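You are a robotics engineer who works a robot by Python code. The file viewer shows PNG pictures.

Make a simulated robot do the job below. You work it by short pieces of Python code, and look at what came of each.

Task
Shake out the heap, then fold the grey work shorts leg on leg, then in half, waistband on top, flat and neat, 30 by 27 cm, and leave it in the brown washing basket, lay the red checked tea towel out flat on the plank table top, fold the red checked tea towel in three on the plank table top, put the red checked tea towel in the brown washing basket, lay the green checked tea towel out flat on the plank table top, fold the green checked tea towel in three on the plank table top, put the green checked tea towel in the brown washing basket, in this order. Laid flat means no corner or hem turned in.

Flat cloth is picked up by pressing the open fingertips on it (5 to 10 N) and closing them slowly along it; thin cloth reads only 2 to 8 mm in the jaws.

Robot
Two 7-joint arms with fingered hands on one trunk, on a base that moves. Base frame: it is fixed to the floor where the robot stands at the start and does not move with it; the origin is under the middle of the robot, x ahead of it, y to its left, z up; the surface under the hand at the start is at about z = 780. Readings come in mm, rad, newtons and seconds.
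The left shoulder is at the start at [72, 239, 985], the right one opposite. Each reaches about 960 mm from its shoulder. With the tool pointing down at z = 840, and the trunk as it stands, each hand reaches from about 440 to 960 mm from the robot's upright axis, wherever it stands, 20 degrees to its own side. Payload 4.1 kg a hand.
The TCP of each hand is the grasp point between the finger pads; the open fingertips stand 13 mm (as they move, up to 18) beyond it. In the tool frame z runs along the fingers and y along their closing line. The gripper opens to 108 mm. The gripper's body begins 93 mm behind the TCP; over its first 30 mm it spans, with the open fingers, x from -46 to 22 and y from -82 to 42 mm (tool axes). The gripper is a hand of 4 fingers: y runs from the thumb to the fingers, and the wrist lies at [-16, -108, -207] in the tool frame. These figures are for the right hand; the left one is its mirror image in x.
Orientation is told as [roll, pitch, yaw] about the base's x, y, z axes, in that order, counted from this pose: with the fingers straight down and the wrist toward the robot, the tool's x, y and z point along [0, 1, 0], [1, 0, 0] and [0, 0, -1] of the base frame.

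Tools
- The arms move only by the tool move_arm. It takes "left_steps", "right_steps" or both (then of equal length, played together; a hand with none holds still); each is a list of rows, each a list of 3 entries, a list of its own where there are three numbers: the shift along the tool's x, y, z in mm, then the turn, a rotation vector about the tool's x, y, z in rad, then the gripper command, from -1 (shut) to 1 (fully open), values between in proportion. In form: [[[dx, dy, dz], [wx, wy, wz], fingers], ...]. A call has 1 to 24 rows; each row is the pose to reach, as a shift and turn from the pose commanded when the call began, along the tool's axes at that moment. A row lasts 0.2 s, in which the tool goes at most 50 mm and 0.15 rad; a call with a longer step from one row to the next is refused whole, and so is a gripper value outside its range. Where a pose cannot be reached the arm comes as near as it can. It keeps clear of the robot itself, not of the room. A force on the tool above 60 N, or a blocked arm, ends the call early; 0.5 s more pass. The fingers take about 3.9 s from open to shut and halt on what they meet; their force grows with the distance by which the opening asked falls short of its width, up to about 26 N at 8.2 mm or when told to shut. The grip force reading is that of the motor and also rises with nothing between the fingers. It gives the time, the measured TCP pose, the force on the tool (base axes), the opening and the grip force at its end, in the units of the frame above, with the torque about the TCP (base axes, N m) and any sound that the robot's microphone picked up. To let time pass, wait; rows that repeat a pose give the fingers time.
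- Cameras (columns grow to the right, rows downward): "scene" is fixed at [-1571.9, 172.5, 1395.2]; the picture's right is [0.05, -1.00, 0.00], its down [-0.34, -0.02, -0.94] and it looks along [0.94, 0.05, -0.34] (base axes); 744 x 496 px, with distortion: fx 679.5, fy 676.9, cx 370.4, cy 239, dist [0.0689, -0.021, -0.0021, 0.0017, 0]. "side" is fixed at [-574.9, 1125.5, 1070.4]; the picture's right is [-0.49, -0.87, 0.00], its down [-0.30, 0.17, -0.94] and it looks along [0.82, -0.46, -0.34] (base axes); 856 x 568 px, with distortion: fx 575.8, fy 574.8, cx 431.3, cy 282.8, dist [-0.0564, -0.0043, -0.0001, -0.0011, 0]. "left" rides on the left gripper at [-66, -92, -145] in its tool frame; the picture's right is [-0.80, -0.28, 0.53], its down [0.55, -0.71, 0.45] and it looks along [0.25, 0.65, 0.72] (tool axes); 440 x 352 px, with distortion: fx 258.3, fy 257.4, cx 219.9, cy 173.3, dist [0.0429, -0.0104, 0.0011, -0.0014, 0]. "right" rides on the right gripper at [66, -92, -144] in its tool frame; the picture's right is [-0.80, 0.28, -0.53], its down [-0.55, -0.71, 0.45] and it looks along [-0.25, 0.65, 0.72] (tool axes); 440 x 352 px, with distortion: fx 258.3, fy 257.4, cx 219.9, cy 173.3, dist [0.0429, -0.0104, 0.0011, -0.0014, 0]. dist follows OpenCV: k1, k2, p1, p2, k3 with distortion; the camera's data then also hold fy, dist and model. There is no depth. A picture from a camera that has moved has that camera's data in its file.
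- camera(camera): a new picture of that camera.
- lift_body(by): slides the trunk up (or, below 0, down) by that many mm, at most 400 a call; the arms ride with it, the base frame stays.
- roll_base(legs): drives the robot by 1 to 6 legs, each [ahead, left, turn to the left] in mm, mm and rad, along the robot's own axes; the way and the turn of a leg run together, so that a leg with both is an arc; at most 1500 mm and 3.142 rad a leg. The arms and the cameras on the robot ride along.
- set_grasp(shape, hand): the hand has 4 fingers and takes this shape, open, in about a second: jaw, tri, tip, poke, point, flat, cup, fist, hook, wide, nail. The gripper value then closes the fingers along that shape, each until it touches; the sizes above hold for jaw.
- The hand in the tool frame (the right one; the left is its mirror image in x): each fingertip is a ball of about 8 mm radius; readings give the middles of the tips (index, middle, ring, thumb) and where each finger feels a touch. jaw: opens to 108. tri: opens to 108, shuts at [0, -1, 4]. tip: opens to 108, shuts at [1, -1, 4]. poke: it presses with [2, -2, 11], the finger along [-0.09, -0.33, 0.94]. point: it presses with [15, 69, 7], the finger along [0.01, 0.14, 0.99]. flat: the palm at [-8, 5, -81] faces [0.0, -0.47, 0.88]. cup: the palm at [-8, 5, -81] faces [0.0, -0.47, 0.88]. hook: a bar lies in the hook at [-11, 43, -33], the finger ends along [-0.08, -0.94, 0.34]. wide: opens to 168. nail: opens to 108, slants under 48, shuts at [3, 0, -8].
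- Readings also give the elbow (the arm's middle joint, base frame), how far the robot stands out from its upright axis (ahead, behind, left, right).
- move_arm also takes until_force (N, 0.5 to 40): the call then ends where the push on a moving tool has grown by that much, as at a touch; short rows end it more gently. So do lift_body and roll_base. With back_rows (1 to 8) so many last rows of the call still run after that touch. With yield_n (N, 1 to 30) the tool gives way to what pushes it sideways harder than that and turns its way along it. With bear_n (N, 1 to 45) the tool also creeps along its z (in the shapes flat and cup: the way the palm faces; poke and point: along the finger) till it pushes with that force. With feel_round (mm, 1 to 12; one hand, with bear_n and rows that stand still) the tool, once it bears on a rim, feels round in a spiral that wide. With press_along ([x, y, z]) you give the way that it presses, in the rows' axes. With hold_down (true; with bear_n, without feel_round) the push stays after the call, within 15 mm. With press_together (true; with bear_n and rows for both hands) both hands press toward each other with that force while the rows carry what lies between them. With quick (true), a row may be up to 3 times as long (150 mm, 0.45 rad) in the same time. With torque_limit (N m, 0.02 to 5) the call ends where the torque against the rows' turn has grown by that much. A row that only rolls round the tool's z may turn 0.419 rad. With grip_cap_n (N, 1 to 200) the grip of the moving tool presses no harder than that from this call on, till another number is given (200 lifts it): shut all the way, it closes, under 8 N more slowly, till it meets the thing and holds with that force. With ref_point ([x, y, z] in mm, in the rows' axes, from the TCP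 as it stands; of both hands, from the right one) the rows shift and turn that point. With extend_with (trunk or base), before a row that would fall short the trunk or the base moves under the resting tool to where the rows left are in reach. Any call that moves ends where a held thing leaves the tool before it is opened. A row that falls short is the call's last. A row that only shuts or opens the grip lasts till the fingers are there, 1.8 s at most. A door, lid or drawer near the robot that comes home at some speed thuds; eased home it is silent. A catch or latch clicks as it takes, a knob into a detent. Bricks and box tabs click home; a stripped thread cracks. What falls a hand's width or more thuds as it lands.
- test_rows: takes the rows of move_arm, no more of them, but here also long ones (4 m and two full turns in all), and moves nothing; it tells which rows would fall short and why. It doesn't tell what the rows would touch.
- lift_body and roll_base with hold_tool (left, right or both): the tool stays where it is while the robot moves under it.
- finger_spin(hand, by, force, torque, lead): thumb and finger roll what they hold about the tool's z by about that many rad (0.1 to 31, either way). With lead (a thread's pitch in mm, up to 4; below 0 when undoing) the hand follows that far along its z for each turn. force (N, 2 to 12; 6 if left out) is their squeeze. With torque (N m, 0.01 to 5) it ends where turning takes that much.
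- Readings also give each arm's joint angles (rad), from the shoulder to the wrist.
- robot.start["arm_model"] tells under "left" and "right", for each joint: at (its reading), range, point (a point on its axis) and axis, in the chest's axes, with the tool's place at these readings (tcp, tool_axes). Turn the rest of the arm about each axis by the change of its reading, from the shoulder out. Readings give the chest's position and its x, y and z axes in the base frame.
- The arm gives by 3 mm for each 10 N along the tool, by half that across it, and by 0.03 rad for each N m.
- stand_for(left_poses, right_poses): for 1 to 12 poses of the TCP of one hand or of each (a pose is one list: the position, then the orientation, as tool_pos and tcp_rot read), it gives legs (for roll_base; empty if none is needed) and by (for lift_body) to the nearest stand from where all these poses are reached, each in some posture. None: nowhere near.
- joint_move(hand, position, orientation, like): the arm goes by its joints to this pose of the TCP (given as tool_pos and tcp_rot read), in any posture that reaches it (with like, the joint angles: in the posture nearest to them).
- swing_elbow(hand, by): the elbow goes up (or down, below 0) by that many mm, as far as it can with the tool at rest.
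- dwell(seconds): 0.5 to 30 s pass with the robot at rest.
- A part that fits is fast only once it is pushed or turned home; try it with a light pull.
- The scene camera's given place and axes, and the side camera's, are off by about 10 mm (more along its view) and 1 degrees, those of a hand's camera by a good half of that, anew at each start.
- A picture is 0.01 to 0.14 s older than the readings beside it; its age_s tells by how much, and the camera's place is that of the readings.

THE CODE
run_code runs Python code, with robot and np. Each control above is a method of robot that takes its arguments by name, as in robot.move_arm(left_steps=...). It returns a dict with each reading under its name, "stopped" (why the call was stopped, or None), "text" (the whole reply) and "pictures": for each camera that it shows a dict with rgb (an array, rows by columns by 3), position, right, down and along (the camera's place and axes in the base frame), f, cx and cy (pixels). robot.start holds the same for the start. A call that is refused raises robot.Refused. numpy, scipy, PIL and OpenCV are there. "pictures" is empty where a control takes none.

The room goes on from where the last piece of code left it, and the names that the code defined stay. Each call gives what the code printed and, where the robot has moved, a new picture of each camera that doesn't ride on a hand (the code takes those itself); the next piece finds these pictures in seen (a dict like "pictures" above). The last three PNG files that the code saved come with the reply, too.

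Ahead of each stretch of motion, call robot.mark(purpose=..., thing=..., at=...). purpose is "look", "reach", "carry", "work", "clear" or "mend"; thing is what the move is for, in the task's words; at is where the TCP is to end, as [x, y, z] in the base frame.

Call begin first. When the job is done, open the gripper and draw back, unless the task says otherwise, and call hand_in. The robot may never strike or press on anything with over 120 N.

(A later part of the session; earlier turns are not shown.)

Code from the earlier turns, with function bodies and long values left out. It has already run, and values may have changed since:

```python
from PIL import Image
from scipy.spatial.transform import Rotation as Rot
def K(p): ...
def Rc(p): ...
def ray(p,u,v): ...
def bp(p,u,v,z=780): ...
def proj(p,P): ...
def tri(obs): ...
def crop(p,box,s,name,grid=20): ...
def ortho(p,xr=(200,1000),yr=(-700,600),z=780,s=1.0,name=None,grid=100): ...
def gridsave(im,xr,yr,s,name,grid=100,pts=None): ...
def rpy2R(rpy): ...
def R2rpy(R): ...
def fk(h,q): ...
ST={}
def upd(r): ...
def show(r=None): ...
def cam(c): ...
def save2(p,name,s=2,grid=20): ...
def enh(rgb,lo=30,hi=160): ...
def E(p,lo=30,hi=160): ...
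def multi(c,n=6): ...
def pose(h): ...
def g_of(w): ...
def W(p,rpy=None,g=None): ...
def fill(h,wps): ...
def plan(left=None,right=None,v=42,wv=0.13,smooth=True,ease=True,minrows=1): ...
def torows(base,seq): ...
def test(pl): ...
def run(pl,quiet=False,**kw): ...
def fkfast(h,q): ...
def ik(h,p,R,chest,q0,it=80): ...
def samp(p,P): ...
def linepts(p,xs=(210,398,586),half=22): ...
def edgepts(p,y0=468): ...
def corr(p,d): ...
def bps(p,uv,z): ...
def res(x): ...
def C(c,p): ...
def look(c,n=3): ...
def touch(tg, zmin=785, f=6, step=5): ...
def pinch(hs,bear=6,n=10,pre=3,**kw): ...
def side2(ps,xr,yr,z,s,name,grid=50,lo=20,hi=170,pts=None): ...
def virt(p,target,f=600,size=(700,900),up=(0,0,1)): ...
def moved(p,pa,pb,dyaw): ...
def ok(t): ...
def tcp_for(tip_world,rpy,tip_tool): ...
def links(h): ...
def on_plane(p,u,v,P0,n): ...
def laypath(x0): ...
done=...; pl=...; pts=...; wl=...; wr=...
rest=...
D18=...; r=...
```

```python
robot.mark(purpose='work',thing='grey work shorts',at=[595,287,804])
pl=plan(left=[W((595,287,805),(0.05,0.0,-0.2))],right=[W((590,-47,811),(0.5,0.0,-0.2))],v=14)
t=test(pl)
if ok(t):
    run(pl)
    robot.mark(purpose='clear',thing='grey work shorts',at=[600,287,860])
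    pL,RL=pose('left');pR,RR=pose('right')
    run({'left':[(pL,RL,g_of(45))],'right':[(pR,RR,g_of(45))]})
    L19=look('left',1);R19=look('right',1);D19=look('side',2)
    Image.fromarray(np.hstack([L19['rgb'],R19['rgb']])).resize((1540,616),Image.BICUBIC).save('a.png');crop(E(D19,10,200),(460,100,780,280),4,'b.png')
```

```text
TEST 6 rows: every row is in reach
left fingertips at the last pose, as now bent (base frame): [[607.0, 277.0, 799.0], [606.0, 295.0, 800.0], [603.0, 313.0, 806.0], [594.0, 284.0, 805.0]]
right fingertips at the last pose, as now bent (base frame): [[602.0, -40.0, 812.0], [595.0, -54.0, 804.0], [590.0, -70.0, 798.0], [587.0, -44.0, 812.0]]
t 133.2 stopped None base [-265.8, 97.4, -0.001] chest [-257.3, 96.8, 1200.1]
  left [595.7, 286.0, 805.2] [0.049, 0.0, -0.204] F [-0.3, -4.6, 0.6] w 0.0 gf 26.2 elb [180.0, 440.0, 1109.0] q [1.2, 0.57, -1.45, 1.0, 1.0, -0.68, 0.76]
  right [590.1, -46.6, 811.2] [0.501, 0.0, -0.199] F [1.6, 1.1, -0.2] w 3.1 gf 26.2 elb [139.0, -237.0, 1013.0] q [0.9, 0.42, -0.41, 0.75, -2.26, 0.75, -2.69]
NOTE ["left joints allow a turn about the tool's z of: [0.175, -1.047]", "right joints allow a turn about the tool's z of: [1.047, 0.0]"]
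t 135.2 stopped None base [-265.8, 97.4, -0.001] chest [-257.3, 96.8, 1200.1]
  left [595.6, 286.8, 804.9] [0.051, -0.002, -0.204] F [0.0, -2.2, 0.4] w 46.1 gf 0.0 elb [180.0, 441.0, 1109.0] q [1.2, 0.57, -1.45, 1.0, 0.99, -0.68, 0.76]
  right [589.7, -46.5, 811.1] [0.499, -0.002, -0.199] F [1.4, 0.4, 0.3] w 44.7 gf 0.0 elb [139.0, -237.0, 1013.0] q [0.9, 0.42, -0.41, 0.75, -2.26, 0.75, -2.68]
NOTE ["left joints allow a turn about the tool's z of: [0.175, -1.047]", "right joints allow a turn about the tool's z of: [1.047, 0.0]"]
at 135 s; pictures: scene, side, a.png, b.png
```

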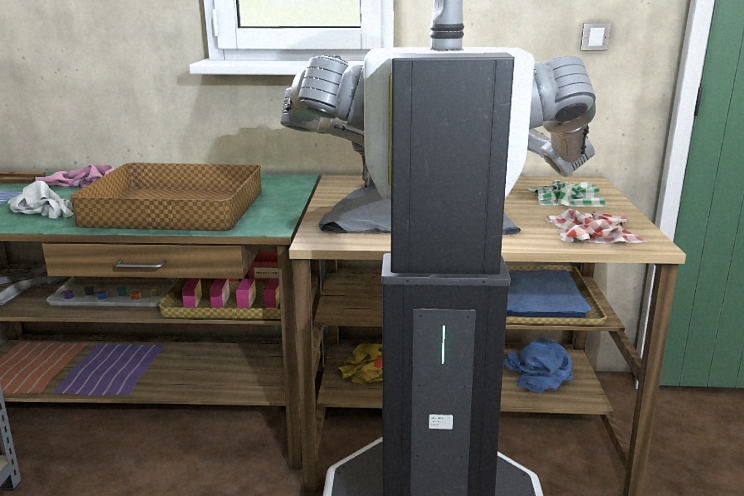

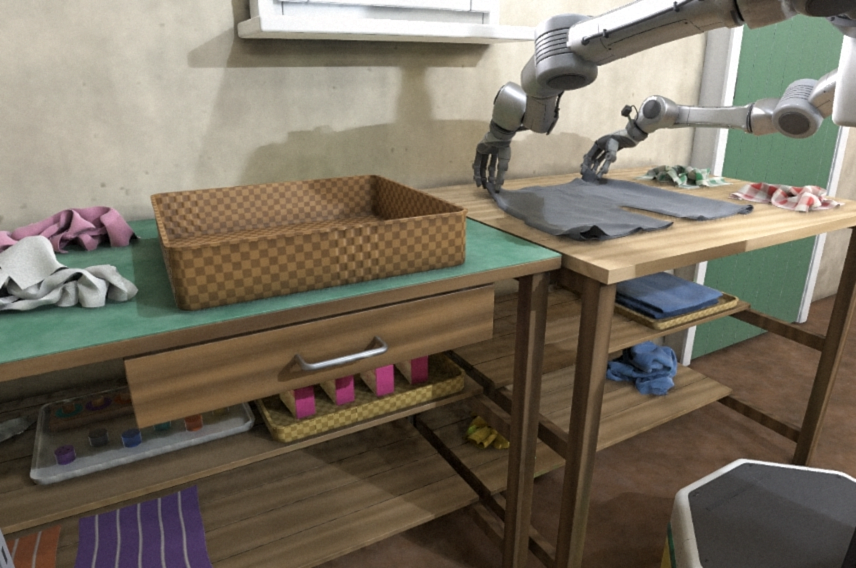

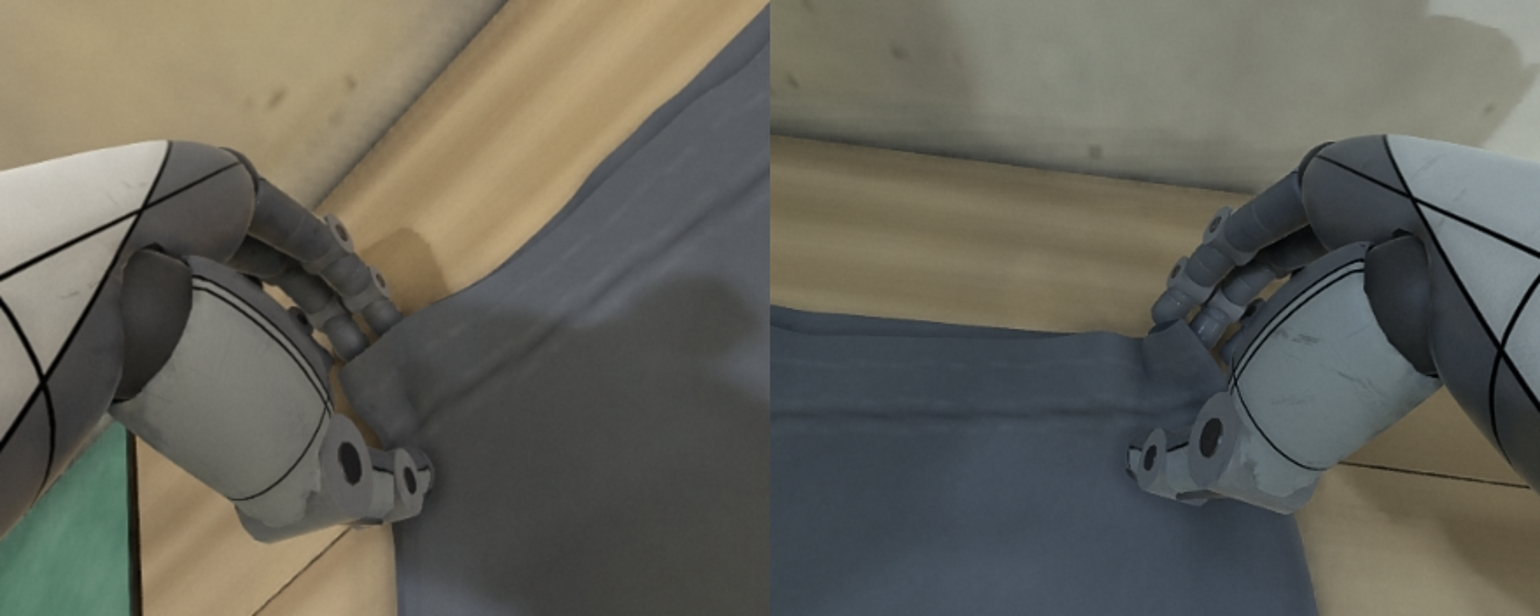

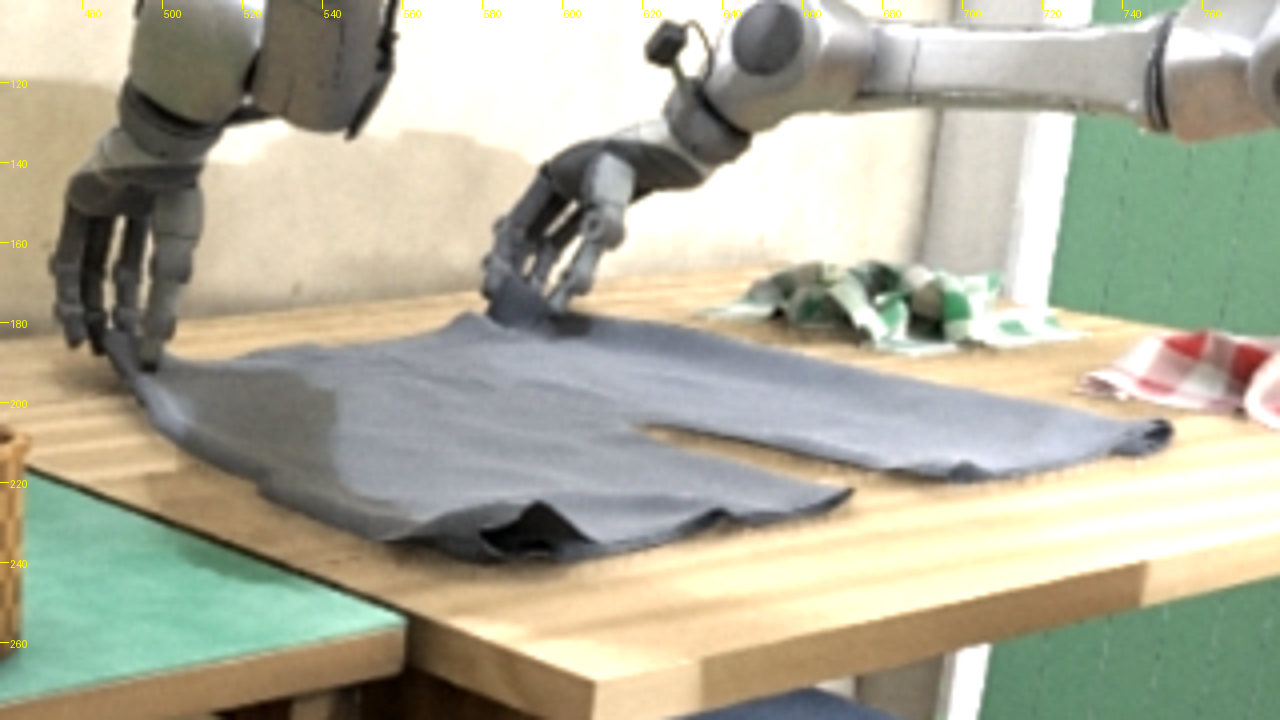

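```python
robot.mark(purpose='reach',thing='grey work shorts',at=[110,380,1030])
pl=plan(left=[W((603,295,850),(0.03,0,-0.2)),W((480,340,980),(0,0,-0.3),g_of(52)),W((110,380,1030),(0,0.1,-0.5))],v=40)
t=test(pl)
if ok(t):
    run(pl)
    L20=look('left',5);save2(L20,'a.png')
    ortho(E(L20,20,190),(50,720),(-250,480),z=790,s=1.5,name='b.png',grid=50)
```

```text
TEST 17 rows: left hand would fall short: row 14, 15, 16, 17 (row 14: joint 3, 4 at its end (1 is at the shoulder); short by 21.0 mm and 0.0 rad; another posture of the arm reaches the last pose; with extend_with the robot looks for a place from which the rows are in reach)
left fingertips at the last pose, as now bent (base frame): [[131.0, 356.0, 1023.0], [140.0, 373.0, 1023.0], [150.0, 387.0, 1027.0], [84.0, 396.0, 1030.0]]
at 135 s; pictures: scene, side
```

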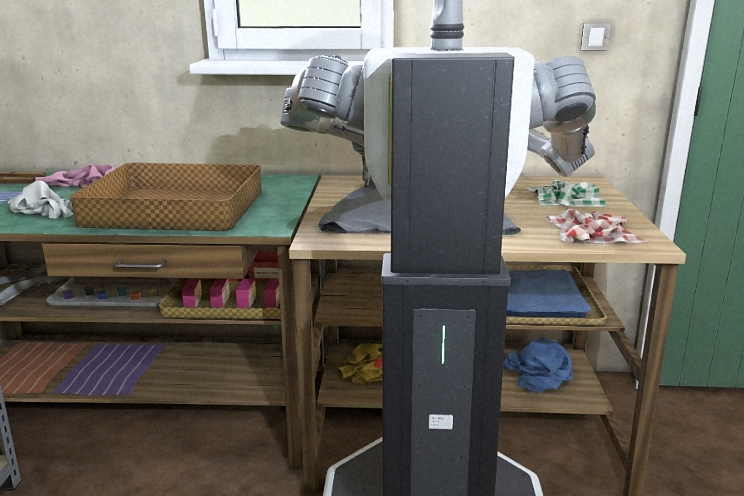

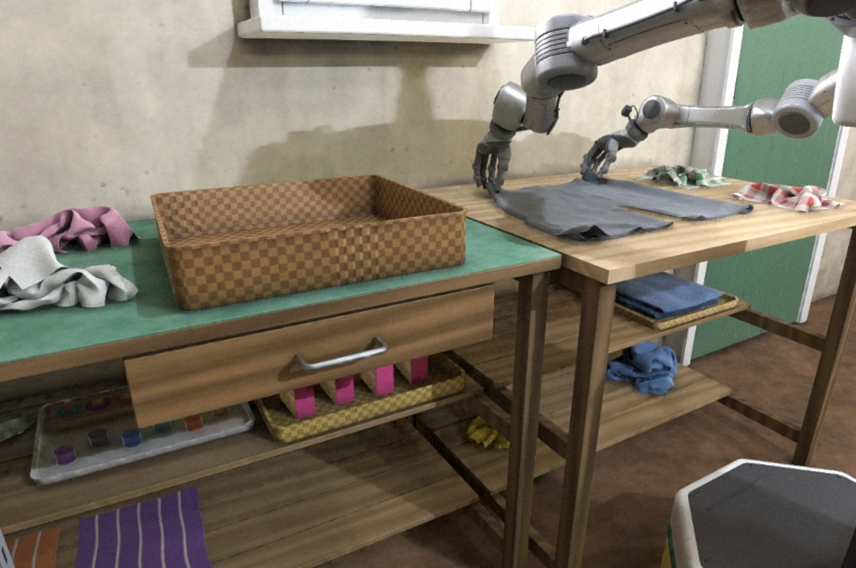

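```python
for tg,rp_ in[((150,400,1000),(0,0.3,-0.6)),((180,410,980),(0,0.3,-0.7)),((200,420,960),(0,0.25,-0.8))]:
    pl=plan(left=[W((603,295,850),(0.03,0,-0.2)),W((480,340,950),(0,0,-0.3),g_of(52)),W(tg,rp_)],v=40)
    t=test(pl)
    if ok(t):
        run(pl)
        L20=look('left',5);save2(L20,'a.png')
        ortho(E(L20,20,190),(50,720),(-250,480),z=790,s=1.5,name='b.png',grid=50);break
```

```text
TEST 15 rows: left hand would fall short: row 14, 15 (row 14: joint 4 at its end (1 is at the shoulder); short by 26.0 mm and 0.035 rad; another posture of the arm reaches the last pose; with extend_with the robot looks for a place from which the rows are in reach)
left fingertips at the last pose, as now bent (base frame): [[167.0, 376.0, 987.0], [178.0, 391.0, 987.0], [189.0, 404.0, 991.0], [126.0, 418.0, 1006.0]]
TEST 15 rows: every row is in reach
left fingertips at the last pose, as now bent (base frame): [[195.0, 384.0, 967.0], [207.0, 399.0, 967.0], [220.0, 410.0, 971.0], [158.0, 430.0, 986.0]]
t 138.7 stopped None base [-265.8, 97.4, -0.001] chest [-258.7, 98.0, 1201.0]
  left [179.6, 409.6, 980.1] [0.002, 0.298, -0.691] F [1.1, -2.2, -1.1] w 51.5 gf 0.0 elb [-74.0, 695.0, 1291.0] q [1.16, 1.67, -1.28, 2.52, 1.38, -0.98, 0.5]
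  right [589.9, -45.5, 811.4] [0.499, 0.0, -0.199] F [1.6, 0.1, -0.5] w 44.7 gf 0.0 elb [140.0, -235.0, 1014.0] q [0.9, 0.42, -0.41, 0.74, -2.25, 0.75, -2.7]
NOTE ["left joints allow a turn about the tool's z of: [3.665, 0.0]"]
at 139 s; pictures: scene, side, a.png, b.png
```

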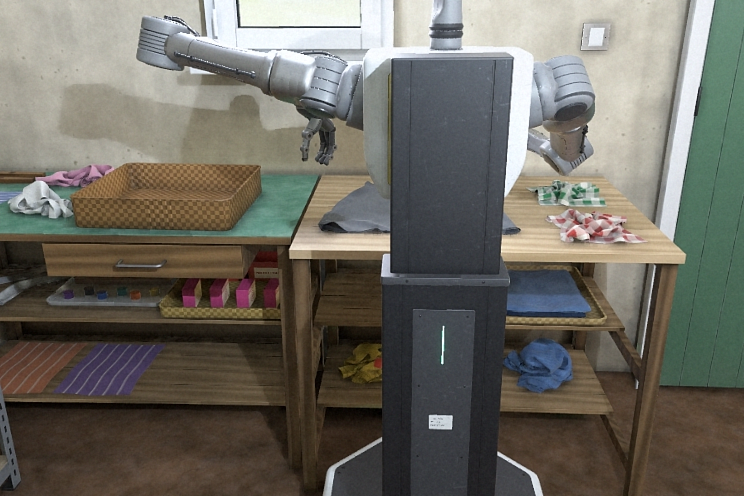

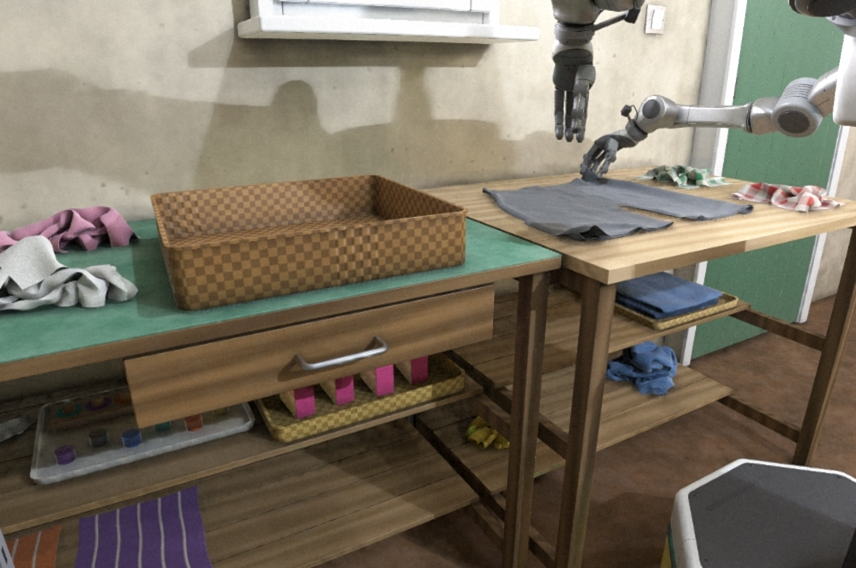

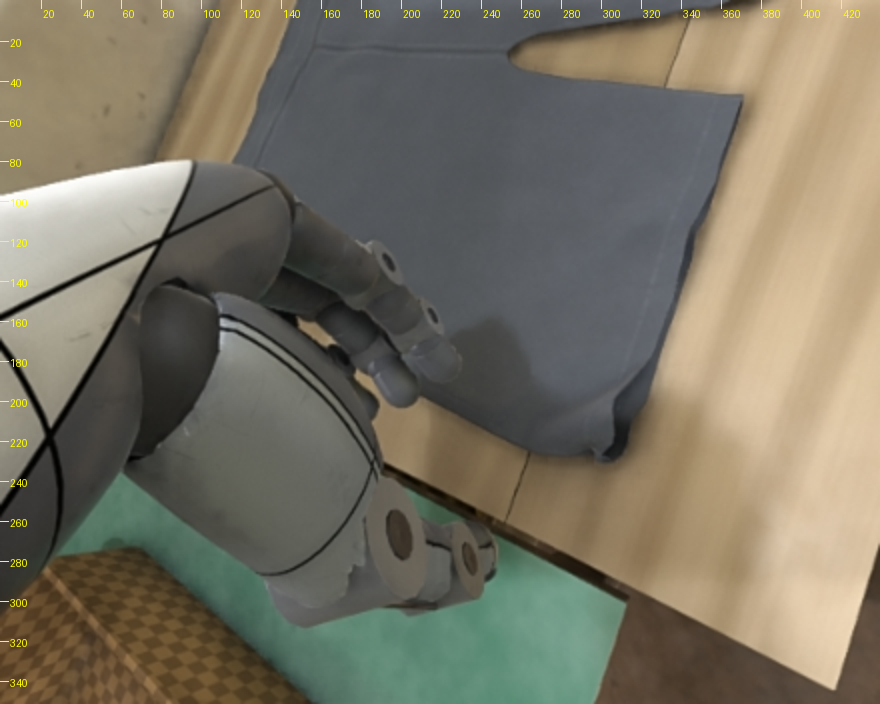

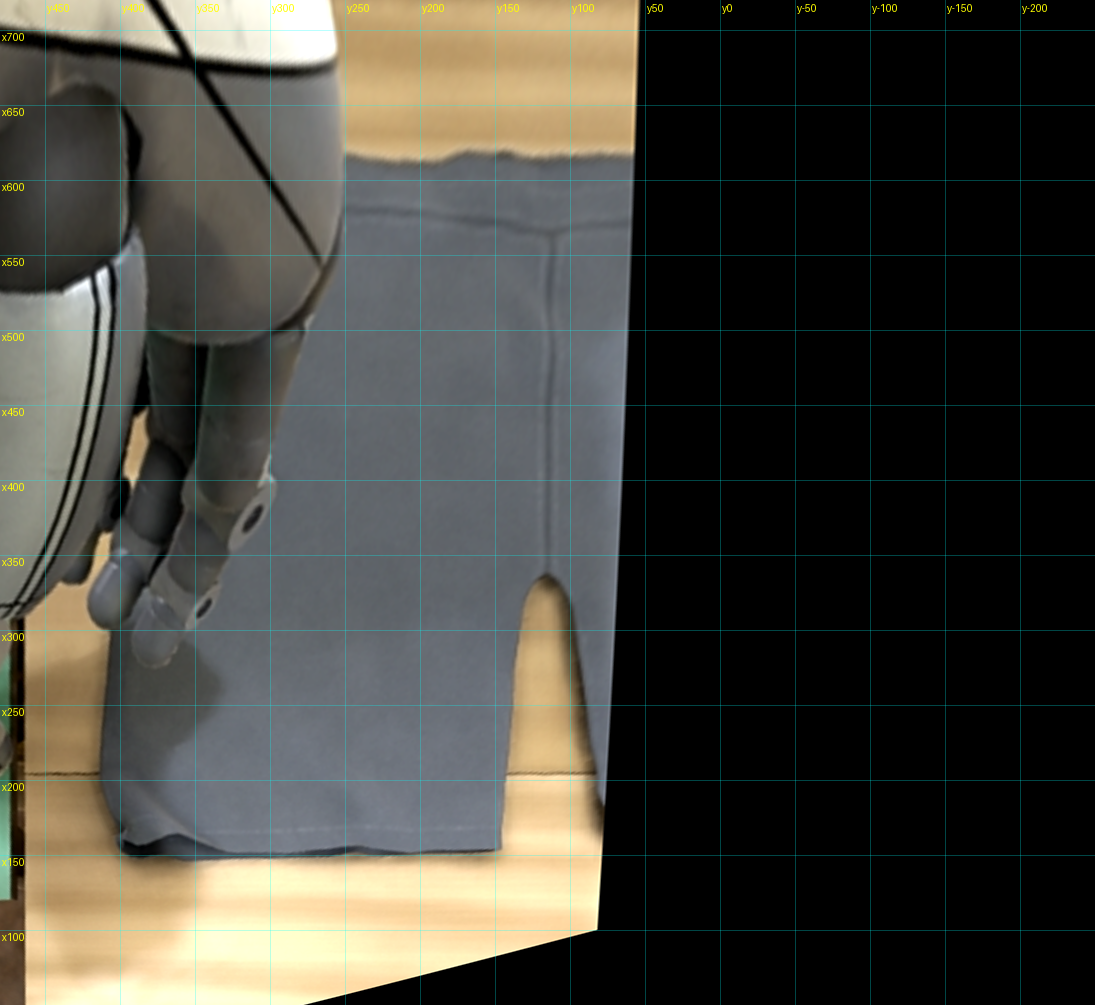

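```python
D20=look('side',6);S20=look('scene',6)
crop(E(L20,50,130),(250,160,350,250),9,'a.png',10)
crop(E(D20,10,170),(540,205,640,250),12,'b.png',10)
print(tri([(L20,306,197),(D20,594,225)]),tri([(L20,370,47),(D20,672,222)]))
print('right hem outer',bp(S20,521,232,790),bp(D20,752,209,790),'left waist',bp(D20,483,190,790))
ortho(E(S20,20,190),(50,720),(-250,480),z=790,s=1.2,name='c.png',grid=50)
```

```text
(array([164.71784038, 363.62287619, 812.81146463]), [3.266892052448091, 3.2668920524481275]) (array([156.81787857, 154.31786025, 796.92656383]), [3.6753113520426255, 3.675311352042628])
right hem outer [ 169.65199952 -143.84902763  790.        ] [ 169.38867446 -135.13978405  790.        ] left waist [645.59827394 284.23591401 790.        ]
at 139 s; pictures: a.png, b.png, c.png
```

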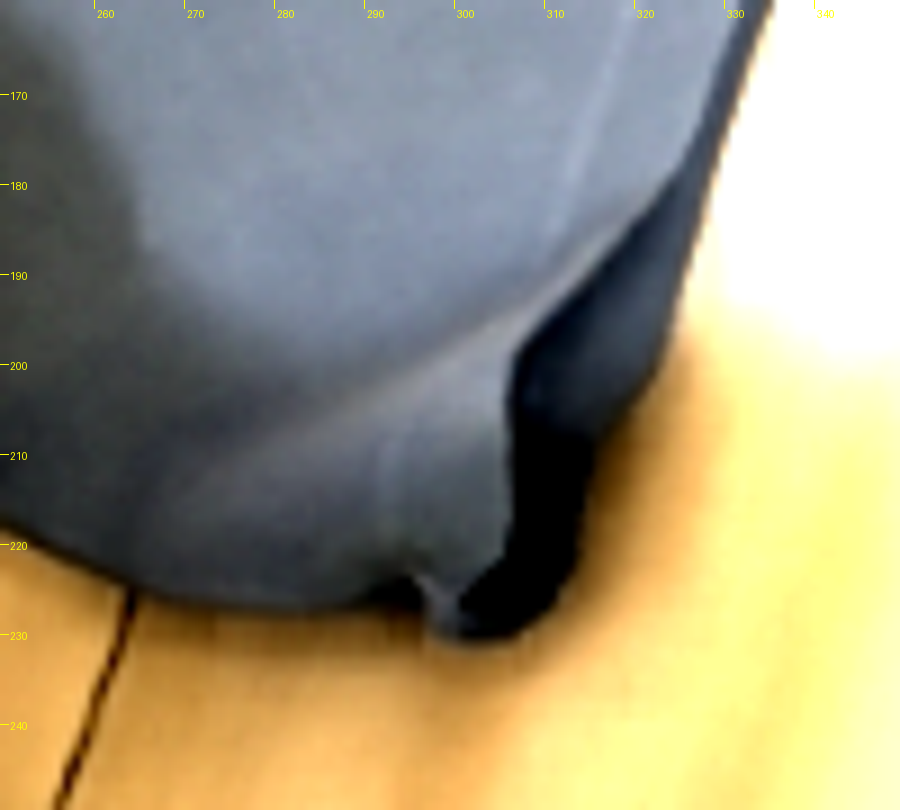

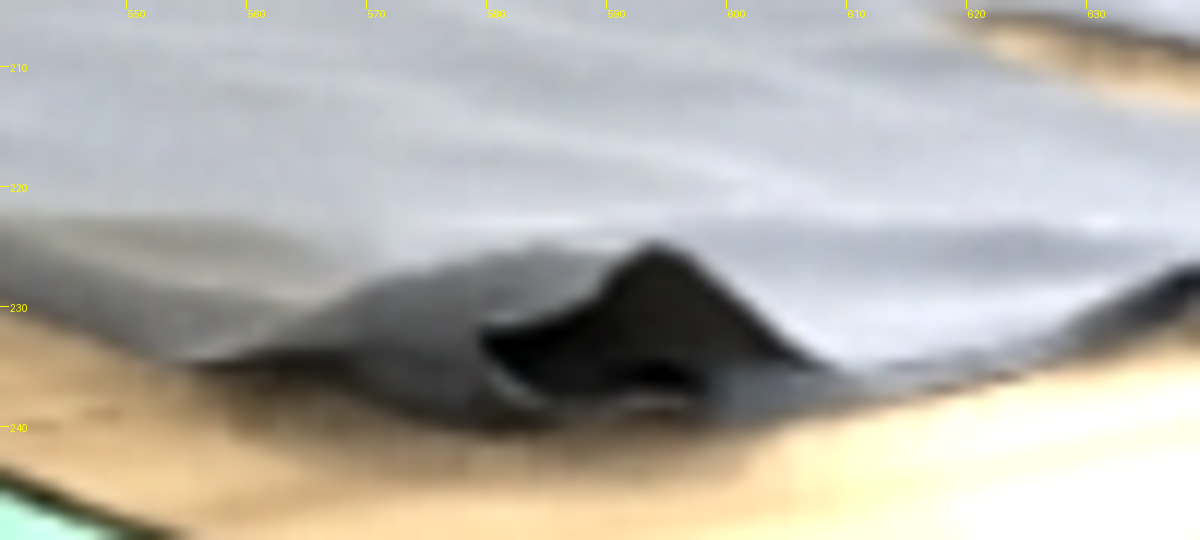

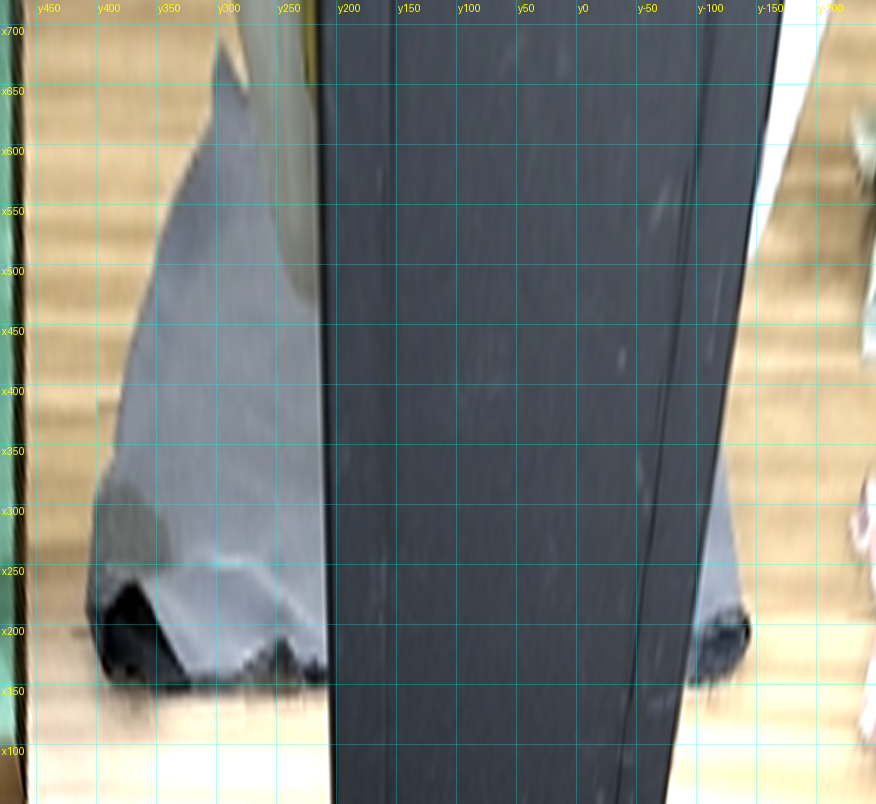

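```python
def leg_to(x,y,h):
    bx,by,bh=ST['robot x, y, heading'];dh=h-bh;d=Rot.from_euler('z',-bh).as_matrix()[:2,:2]@np.array([x-bx,y-by])
    if abs(dh)>1e-3:
        a=np.sin(dh)/dh;b=(1-np.cos(dh))/dh;d=np.linalg.solve(np.array([[a,-b],[b,a]]),d)
    return [float(round(d[0],1)),float(round(d[1],1)),float(round(dh,3))]
def ikb(h,p,rpy,base,q0,cz=1200):
    Rz=Rot.from_euler('z',base[2]).as_matrix();c=np.array([base[0]+6,base[1],cz])
    R=rpy2R(rpy) if np.size(rpy)==3 else rpy
    q,e=ik(h,Rz.T@(np.array(p,float)-c),Rz.T@R,np.zeros(3),q0)
    return q,e,(fkfast(h,q)[2]@Rz.T+c)
for B in[(-170,190,0.35),(-190,180,0.45)]:
    print(B)
    q=np.array(ST['right_joint angles'])
    for p,r_ in[((590,-45,811),(0.5,0,-0.2)),((590,30,910),(0.3,0,-0.6)),((590,120,940),(0.1,0,-0.9)),((590,270,820),(0,0,-1.0))]:
        q,e,l=ikb('right',p,r_,B,q);print(' R',p,round(e),q.round(2),l[3].round(),l[5].round())
    q=np.array([0.9,0.8,-0.8,1.8,1.0,-1.2,0.3])
    for p,r_ in[((180,410,980),(0,.3,-.7)),((185,100,980),(0,0,-1.3)),((185,-120,800),(0,0,-1.57)),((185,115,980),(0,0,-1.57)),((185,370,820),(0,0,-1.57))]:
        q,e,l=ikb('left',p,r_,B,q);print(' L',p,round(e),q.round(2),l[3].round(),l[5].round())
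```

```text
(-170, 190, 0.35)
 R (590, -45, 811) 0 [ 0.61  1.41 -1.06  1.47 -1.99  0.33 -1.92] [ 234. -304. 1158.] [ 461. -135.  985.]
 R (590, 30, 910) 0 [ 1.23  1.35 -1.42  1.74 -2.26  1.11 -1.17] [ 305. -234. 1241.] [ 457.   28. 1103.]
 R (590, 120, 940) 0 [ 1.61  0.99 -1.78  1.46 -1.92  1.42 -0.98] [ 367.  -86. 1294.] [ 494.  182. 1144.]
 R (590, 270, 820) 0 [ 1.48  0.43 -1.81  0.82 -1.81  1.45 -1.02] [ 369.  102. 1185.] [ 518.  352. 1027.]
 L (180, 410, 980) 55 [ 1.33  1.05 -1.31  2.49  1.23 -1.24  0.83] [  31.  771. 1226.] [ 190.  467. 1208.]
 L (185, 100, 980) 0 [ 1.48  0.3  -1.42  2.3   0.97 -1.01  0.78] [ 205.  550. 1185.] [ 172.  209. 1187.]
 L (185, -120, 800) 0 [ 1.27 -0.35 -1.61  1.47  1.01 -0.79  0.26] [ 170.  326. 1057.] [ 201.  -12. 1007.]
 L (185, 115, 980) 0 [ 1.44  0.34 -1.34  2.27  1.24 -0.96  0.34] [ 199.  567. 1175.] [ 201.  223. 1187.]
 L (185, 370, 820) 0 [ 0.88  0.88 -1.27  2.31  1.33 -0.95 -0.44] [1.000e+00 7.550e+02 1.066e+03] [ 201.  478. 1027.]
(-190, 180, 0.45)
 R (590, -45, 811) 0 [ 0.48  1.48 -0.98  1.45 -1.94  0.29 -1.93] [ 236. -296. 1169.] [ 461. -135.  985.]
 R (590, 30, 910) 0 [ 1.12  1.45 -1.33  1.73 -2.26  1.1  -1.18] [ 299. -232. 1240.] [ 457.   28. 1103.]
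 R (590, 120, 940) 0 [ 1.57  1.1  -1.76  1.47 -1.94  1.42 -0.99] [ 364.  -87. 1290.] [ 494.  182. 1144.]
 R (590, 270, 820) 0 [ 1.45  0.54 -1.8   0.83 -1.81  1.44 -1.02] [ 369.  102. 1186.] [ 518.  352. 1027.]
 L (180, 410, 980) 0 [ 1.41  0.93 -1.35  2.46  1.28 -1.19  0.72] [  -2.  753. 1235.] [ 158.  450. 1210.]
 L (185, 100, 980) 0 [ 1.51  0.24 -1.4   2.21  1.07 -0.96  0.63] [ 157.  552. 1188.] [ 172.  209. 1187.]
 L (185, -120, 800) 35 [ 1.31 -0.38 -1.61  1.38  1.14 -0.76  0.11] [ 137.  335. 1070.] [ 219.    8. 1003.]
 L (185, 115, 980) 0 [ 1.48  0.27 -1.33  2.16  1.36 -0.93  0.18] [ 152.  564. 1183.] [ 201.  223. 1187.]
 L (185, 370, 820) 0 [ 0.96  0.76 -1.27  2.17  1.44 -0.99 -0.56] [ -27.  733. 1065.] [ 201.  478. 1027.]
at 139 s; pictures: none, as the robot has not moved
```

```python
B=(-180,140,0.35)
q=np.array(ST['right_joint angles'])
for p,r_ in[((590,-45,811),(0.5,0,-0.2)),((590,120,940),(0.1,0,-0.9)),((590,280,820),(0,0,-1.0))]:
    q,e,l=ikb('right',p,r_,B,q);print(' R',p,round(e),q.round(2))
q=np.array([0.9,0.8,-0.8,1.8,1.0,-1.2,0.3])
for p,r_ in[((190,30,960),(0,0.1,-1.0)),((185,-120,800),(0,0,-1.57)),((185,370,820),(0,0,-1.57))]:
    q,e,l=ikb('left',p,r_,B,q);print(' L',p,round(e),q.round(2))
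robot.mark(purpose='reach',thing='grey work shorts',at=[185,20,970])
pl=plan(left=[W((215,220,980),(0,0.15,-0.75)),W((185,20,970),(0,0.1,-0.8))],v=40)
t=test(pl)
if ok(t):
    run(pl)
    L21=look('left',5);save2(L21,'a.png')
    ortho(E(L21,20,190),(50,720),(-250,480),z=790,s=1.5,name='b.png',grid=50)
```

```text
R (590, -45, 811) 0 [ 0.63  1.32 -0.97  1.49 -2.15  0.47 -1.81]
 R (590, 120, 940) 0 [ 1.64  0.86 -1.8   1.34 -1.87  1.42 -0.99]
 R (590, 280, 820) 0 [ 1.46  0.21 -1.75  0.45 -1.83  1.46 -1.19]
 L (190, 30, 960) 0 [ 1.59  0.19 -1.51  2.21  0.92 -1.12  1.15]
 L (185, -120, 800) 0 [ 1.21 -0.22 -1.59  1.61  0.97 -0.84  0.24]
 L (185, 370, 820) 0 [ 0.91  0.99 -1.27  2.26  1.49 -0.91 -0.62]
TEST 11 rows: every row is in reach
left fingertips at the last pose, as now bent (base frame): [[199.0, -11.0, 963.0], [213.0, 3.0, 963.0], [226.0, 13.0, 967.0], [162.0, 46.0, 971.0]]
t 141.8 stopped None base [-265.8, 97.5, -0.001] chest [-258.3, 96.3, 1200.1]
  left [182.4, 18.4, 970.9] [0.0, 0.106, -0.803] F [0.6, -1.7, 0.7] w 51.6 gf 0.0 elb [152.0, 385.0, 1016.0] q [0.98, 0.35, -1.0, 2.33, 0.76, -1.79, 0.96]
  right [589.8, -46.8, 811.4] [0.499, 0.0, -0.199] F [2.2, -0.7, -0.5] w 44.7 gf 0.1 elb [139.0, -236.0, 1013.0] q [0.9, 0.42, -0.4, 0.75, -2.26, 0.75, -2.69]
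NOTE ["left joints allow a turn about the tool's z of: [4.189, -1.745]"]
at 142 s; pictures: scene, side, a.png, b.png
```

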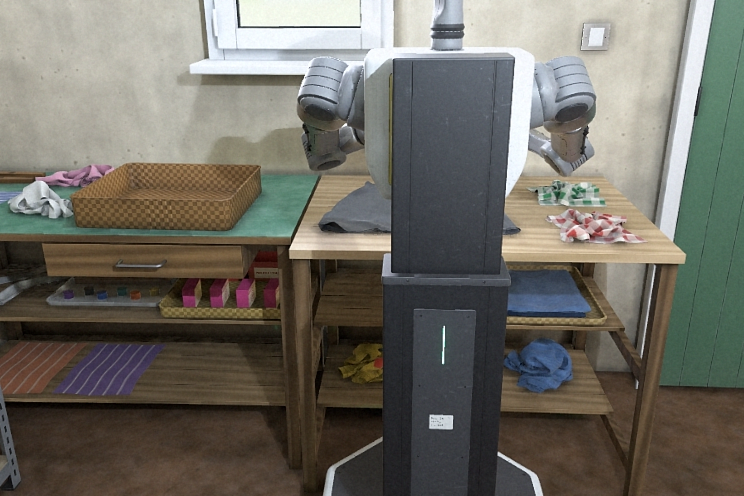

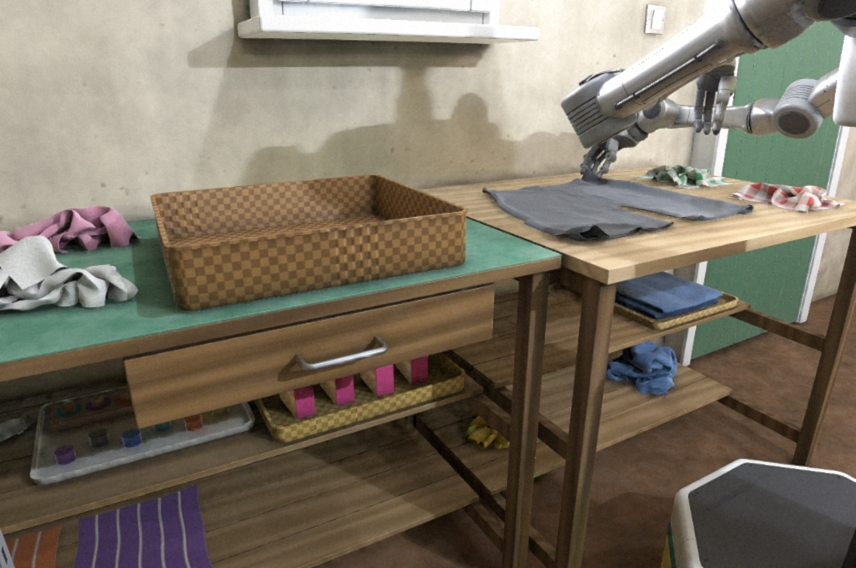

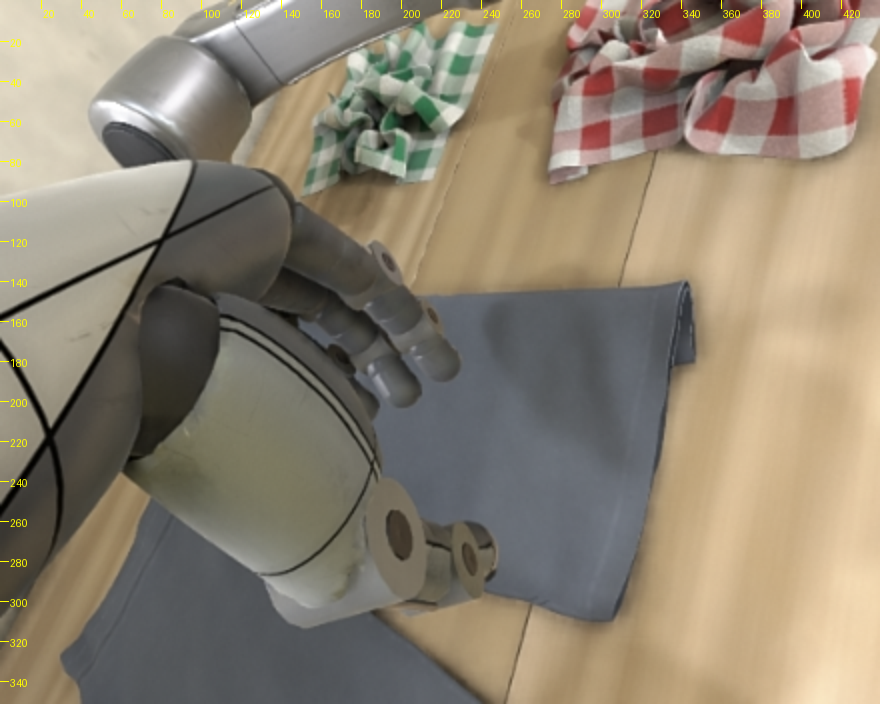

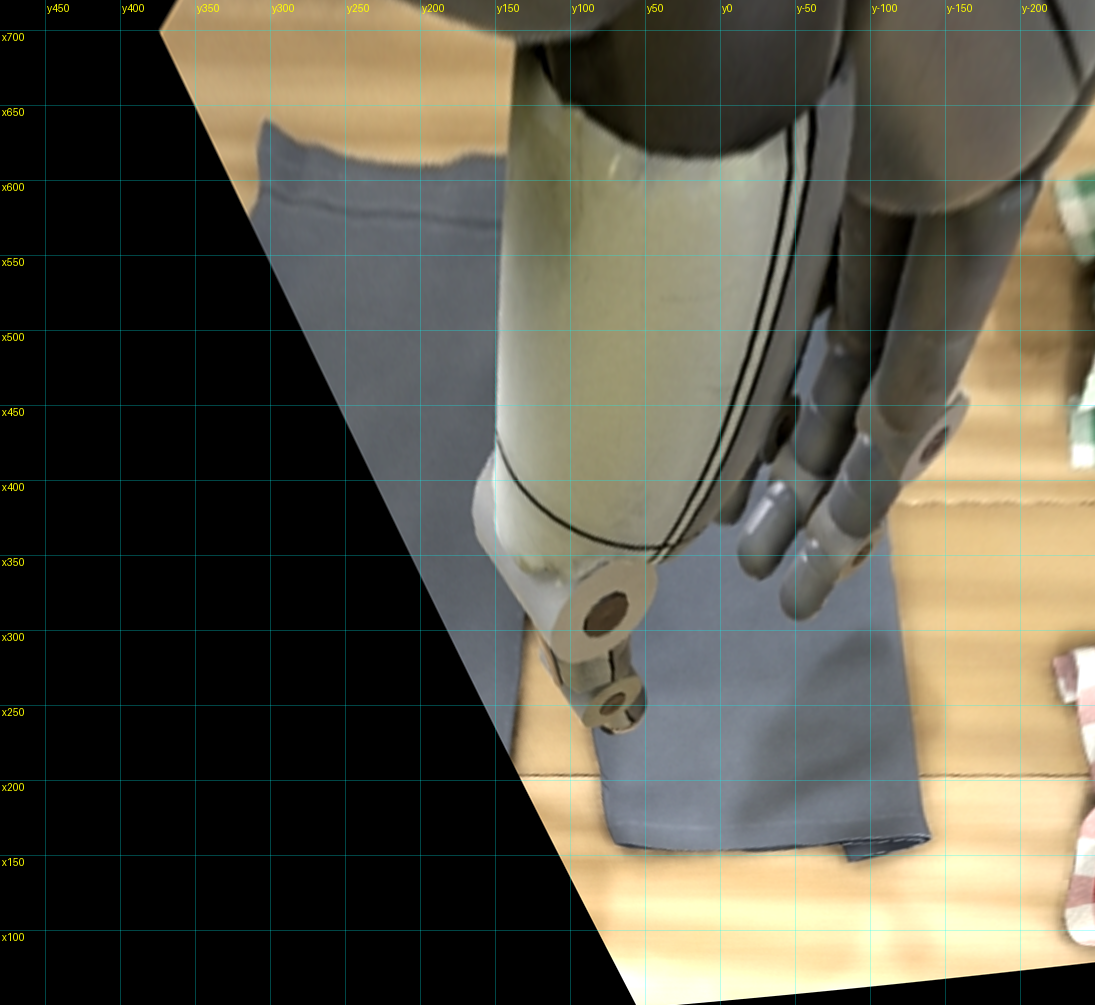

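```python
robot.mark(purpose='reach',thing='grey work shorts',at=[182,-109,800])
lg=leg_to(-180,145,0.35);print(lg)
r=upd(robot.roll_base(legs=[lg],hold_tool='both'));show()
R22=look('right',2);save2(R22,'a.png')
```

```text
[93.2, 32.0, 0.351]
t 145.3 stopped None base [-177.7, 142.5, 0.345] chest [-174.1, 142.4, 1200.1]
  left [180.7, 15.5, 971.1] [-0.005, 0.103, -0.808] F [1.8, -0.5, 0.5] w 51.6 gf 0.0 elb [163.0, 390.0, 1026.0] q [1.11, -0.08, -1.22, 2.19, 0.72, -1.76, 1.0]
  right [587.1, -52.3, 812.4] [0.503, 0.0, -0.202] F [1.3, 1.4, 1.2] w 44.7 gf 0.1 elb [169.0, -313.0, 994.0] q [0.23, 0.97, -0.15, 1.49, -2.22, 0.82, -2.32]
at 145 s; pictures: scene, side, a.png
```

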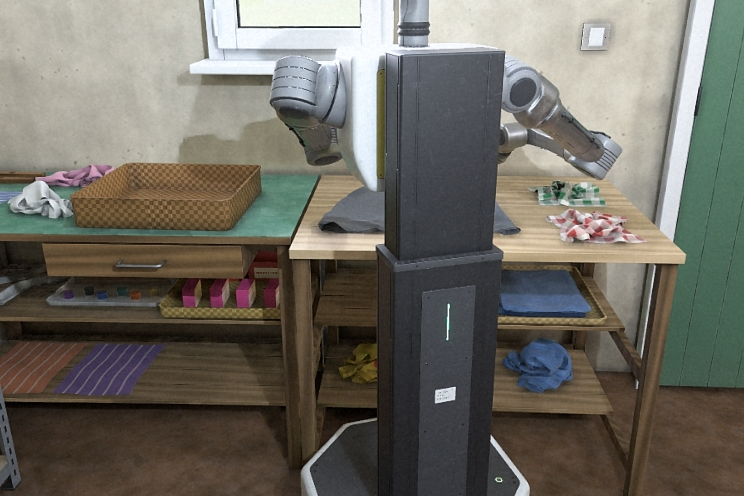

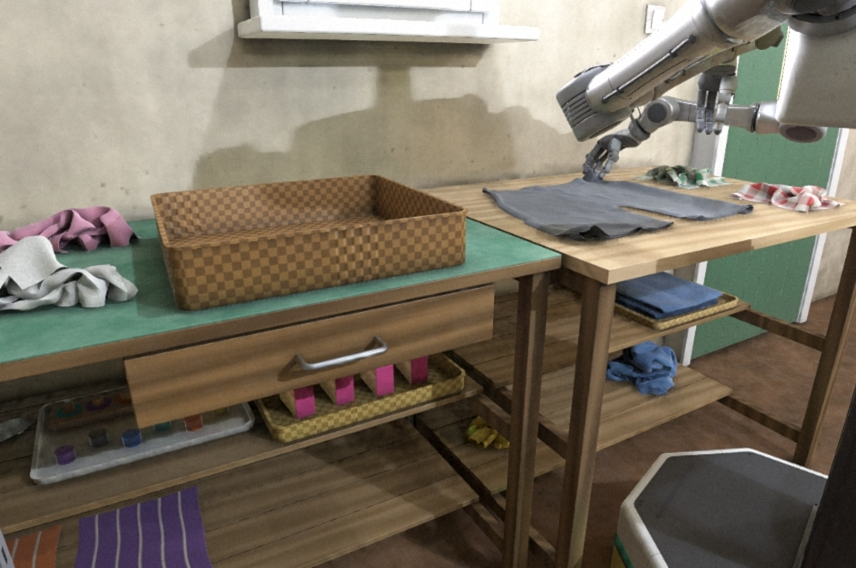

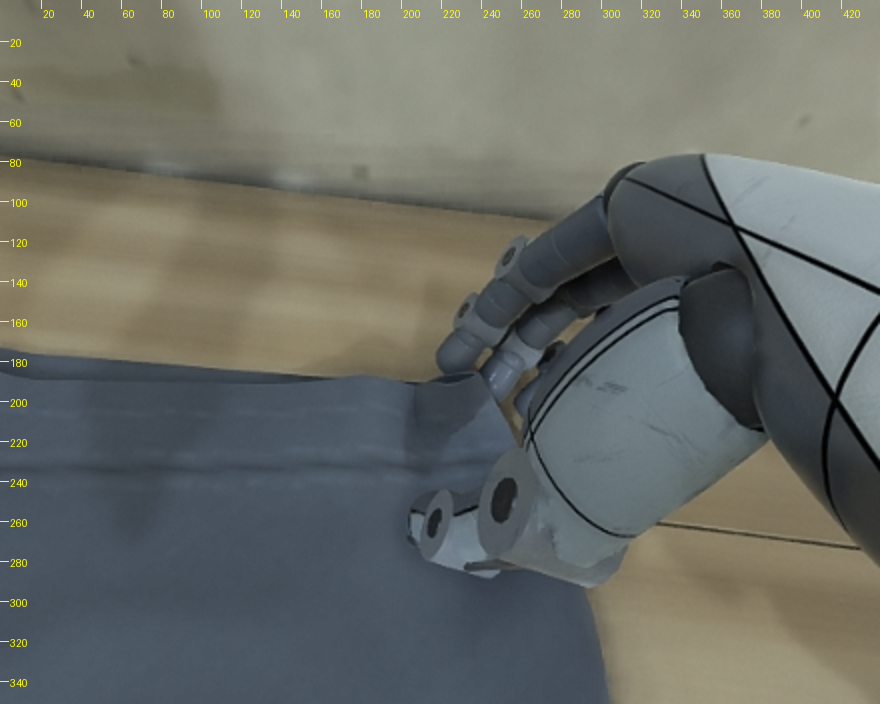

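```python
pl=plan(left=[W((182,-90,900),(0,0.09,-1.4),g_of(56)),W((182,-109,828),(0,0.09,-1.5))],right=[W((590,-46,810),None,g_of(25)),W((590,-46,810),None,-1)],v=24)
t=test(pl)
if ok(t):
    for h in pl: pl[h].append(pl[h][-1])
    run(pl);print(ST['right_fingertips'])
    R22=look('right',2);L22=look('left',3);crop(E(R22,10,170),(120,100,340,320),4,'a.png');save2(L22,'b.png')
    P,R=pose('left');tips=np.array(ST['left_fingertips'])@R.T+P;print(tips.round())
    ortho(E(L22,20,190),(100,300),(-200,0),z=797,s=4,name='c.png',grid=20)
```

```text
TEST 10 rows: every row is in reach
left fingertips at the last pose, as now bent (base frame): [[176.0, -141.0, 821.0], [195.0, -139.0, 821.0], [212.0, -140.0, 825.0], [183.0, -73.0, 828.0]]
right fingertips at the last pose, as now bent (base frame): [[622.0, -41.0, 810.0], [619.0, -57.0, 800.0], [615.0, -75.0, 795.0], [560.0, -40.0, 805.0]]
t 148.6 stopped None base [-177.7, 142.4, 0.345] chest [-173.7, 142.0, 1199.5]
  left [182.3, -107.8, 827.6] [0.003, 0.087, -1.501] F [0.8, -0.4, 1.0] w 55.6 gf 0.1 elb [195.0, 317.0, 1131.0] q [1.5, -0.21, -1.67, 1.68, 1.03, -0.77, 0.53]
  right [590.3, -44.8, 809.4] [0.503, 0.0, -0.202] F [1.3, 0.0, -1.7] w 0.0 gf 26.2 elb [174.0, -307.0, 991.0] q [0.24, 0.96, -0.16, 1.48, -2.24, 0.83, -2.31]
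NOTE ["left joints allow a turn about the tool's z of: [0.0, -0.349]", "right joints allow a turn about the tool's z of: [2.618, -0.349]"]
[[9.0, 1.3, 4.6], [-6.0, 5.3, 6.6], [-27.0, 0.2, 0.6], [0.1, -10.9, 5.3]]
[[ 175. -143.  821.]
 [ 195. -143.  820.]
 [ 212. -141.  824.]
 [ 183.  -72.  828.]]
at 149 s; pictures: scene, side, a.png, b.png, c.png
```

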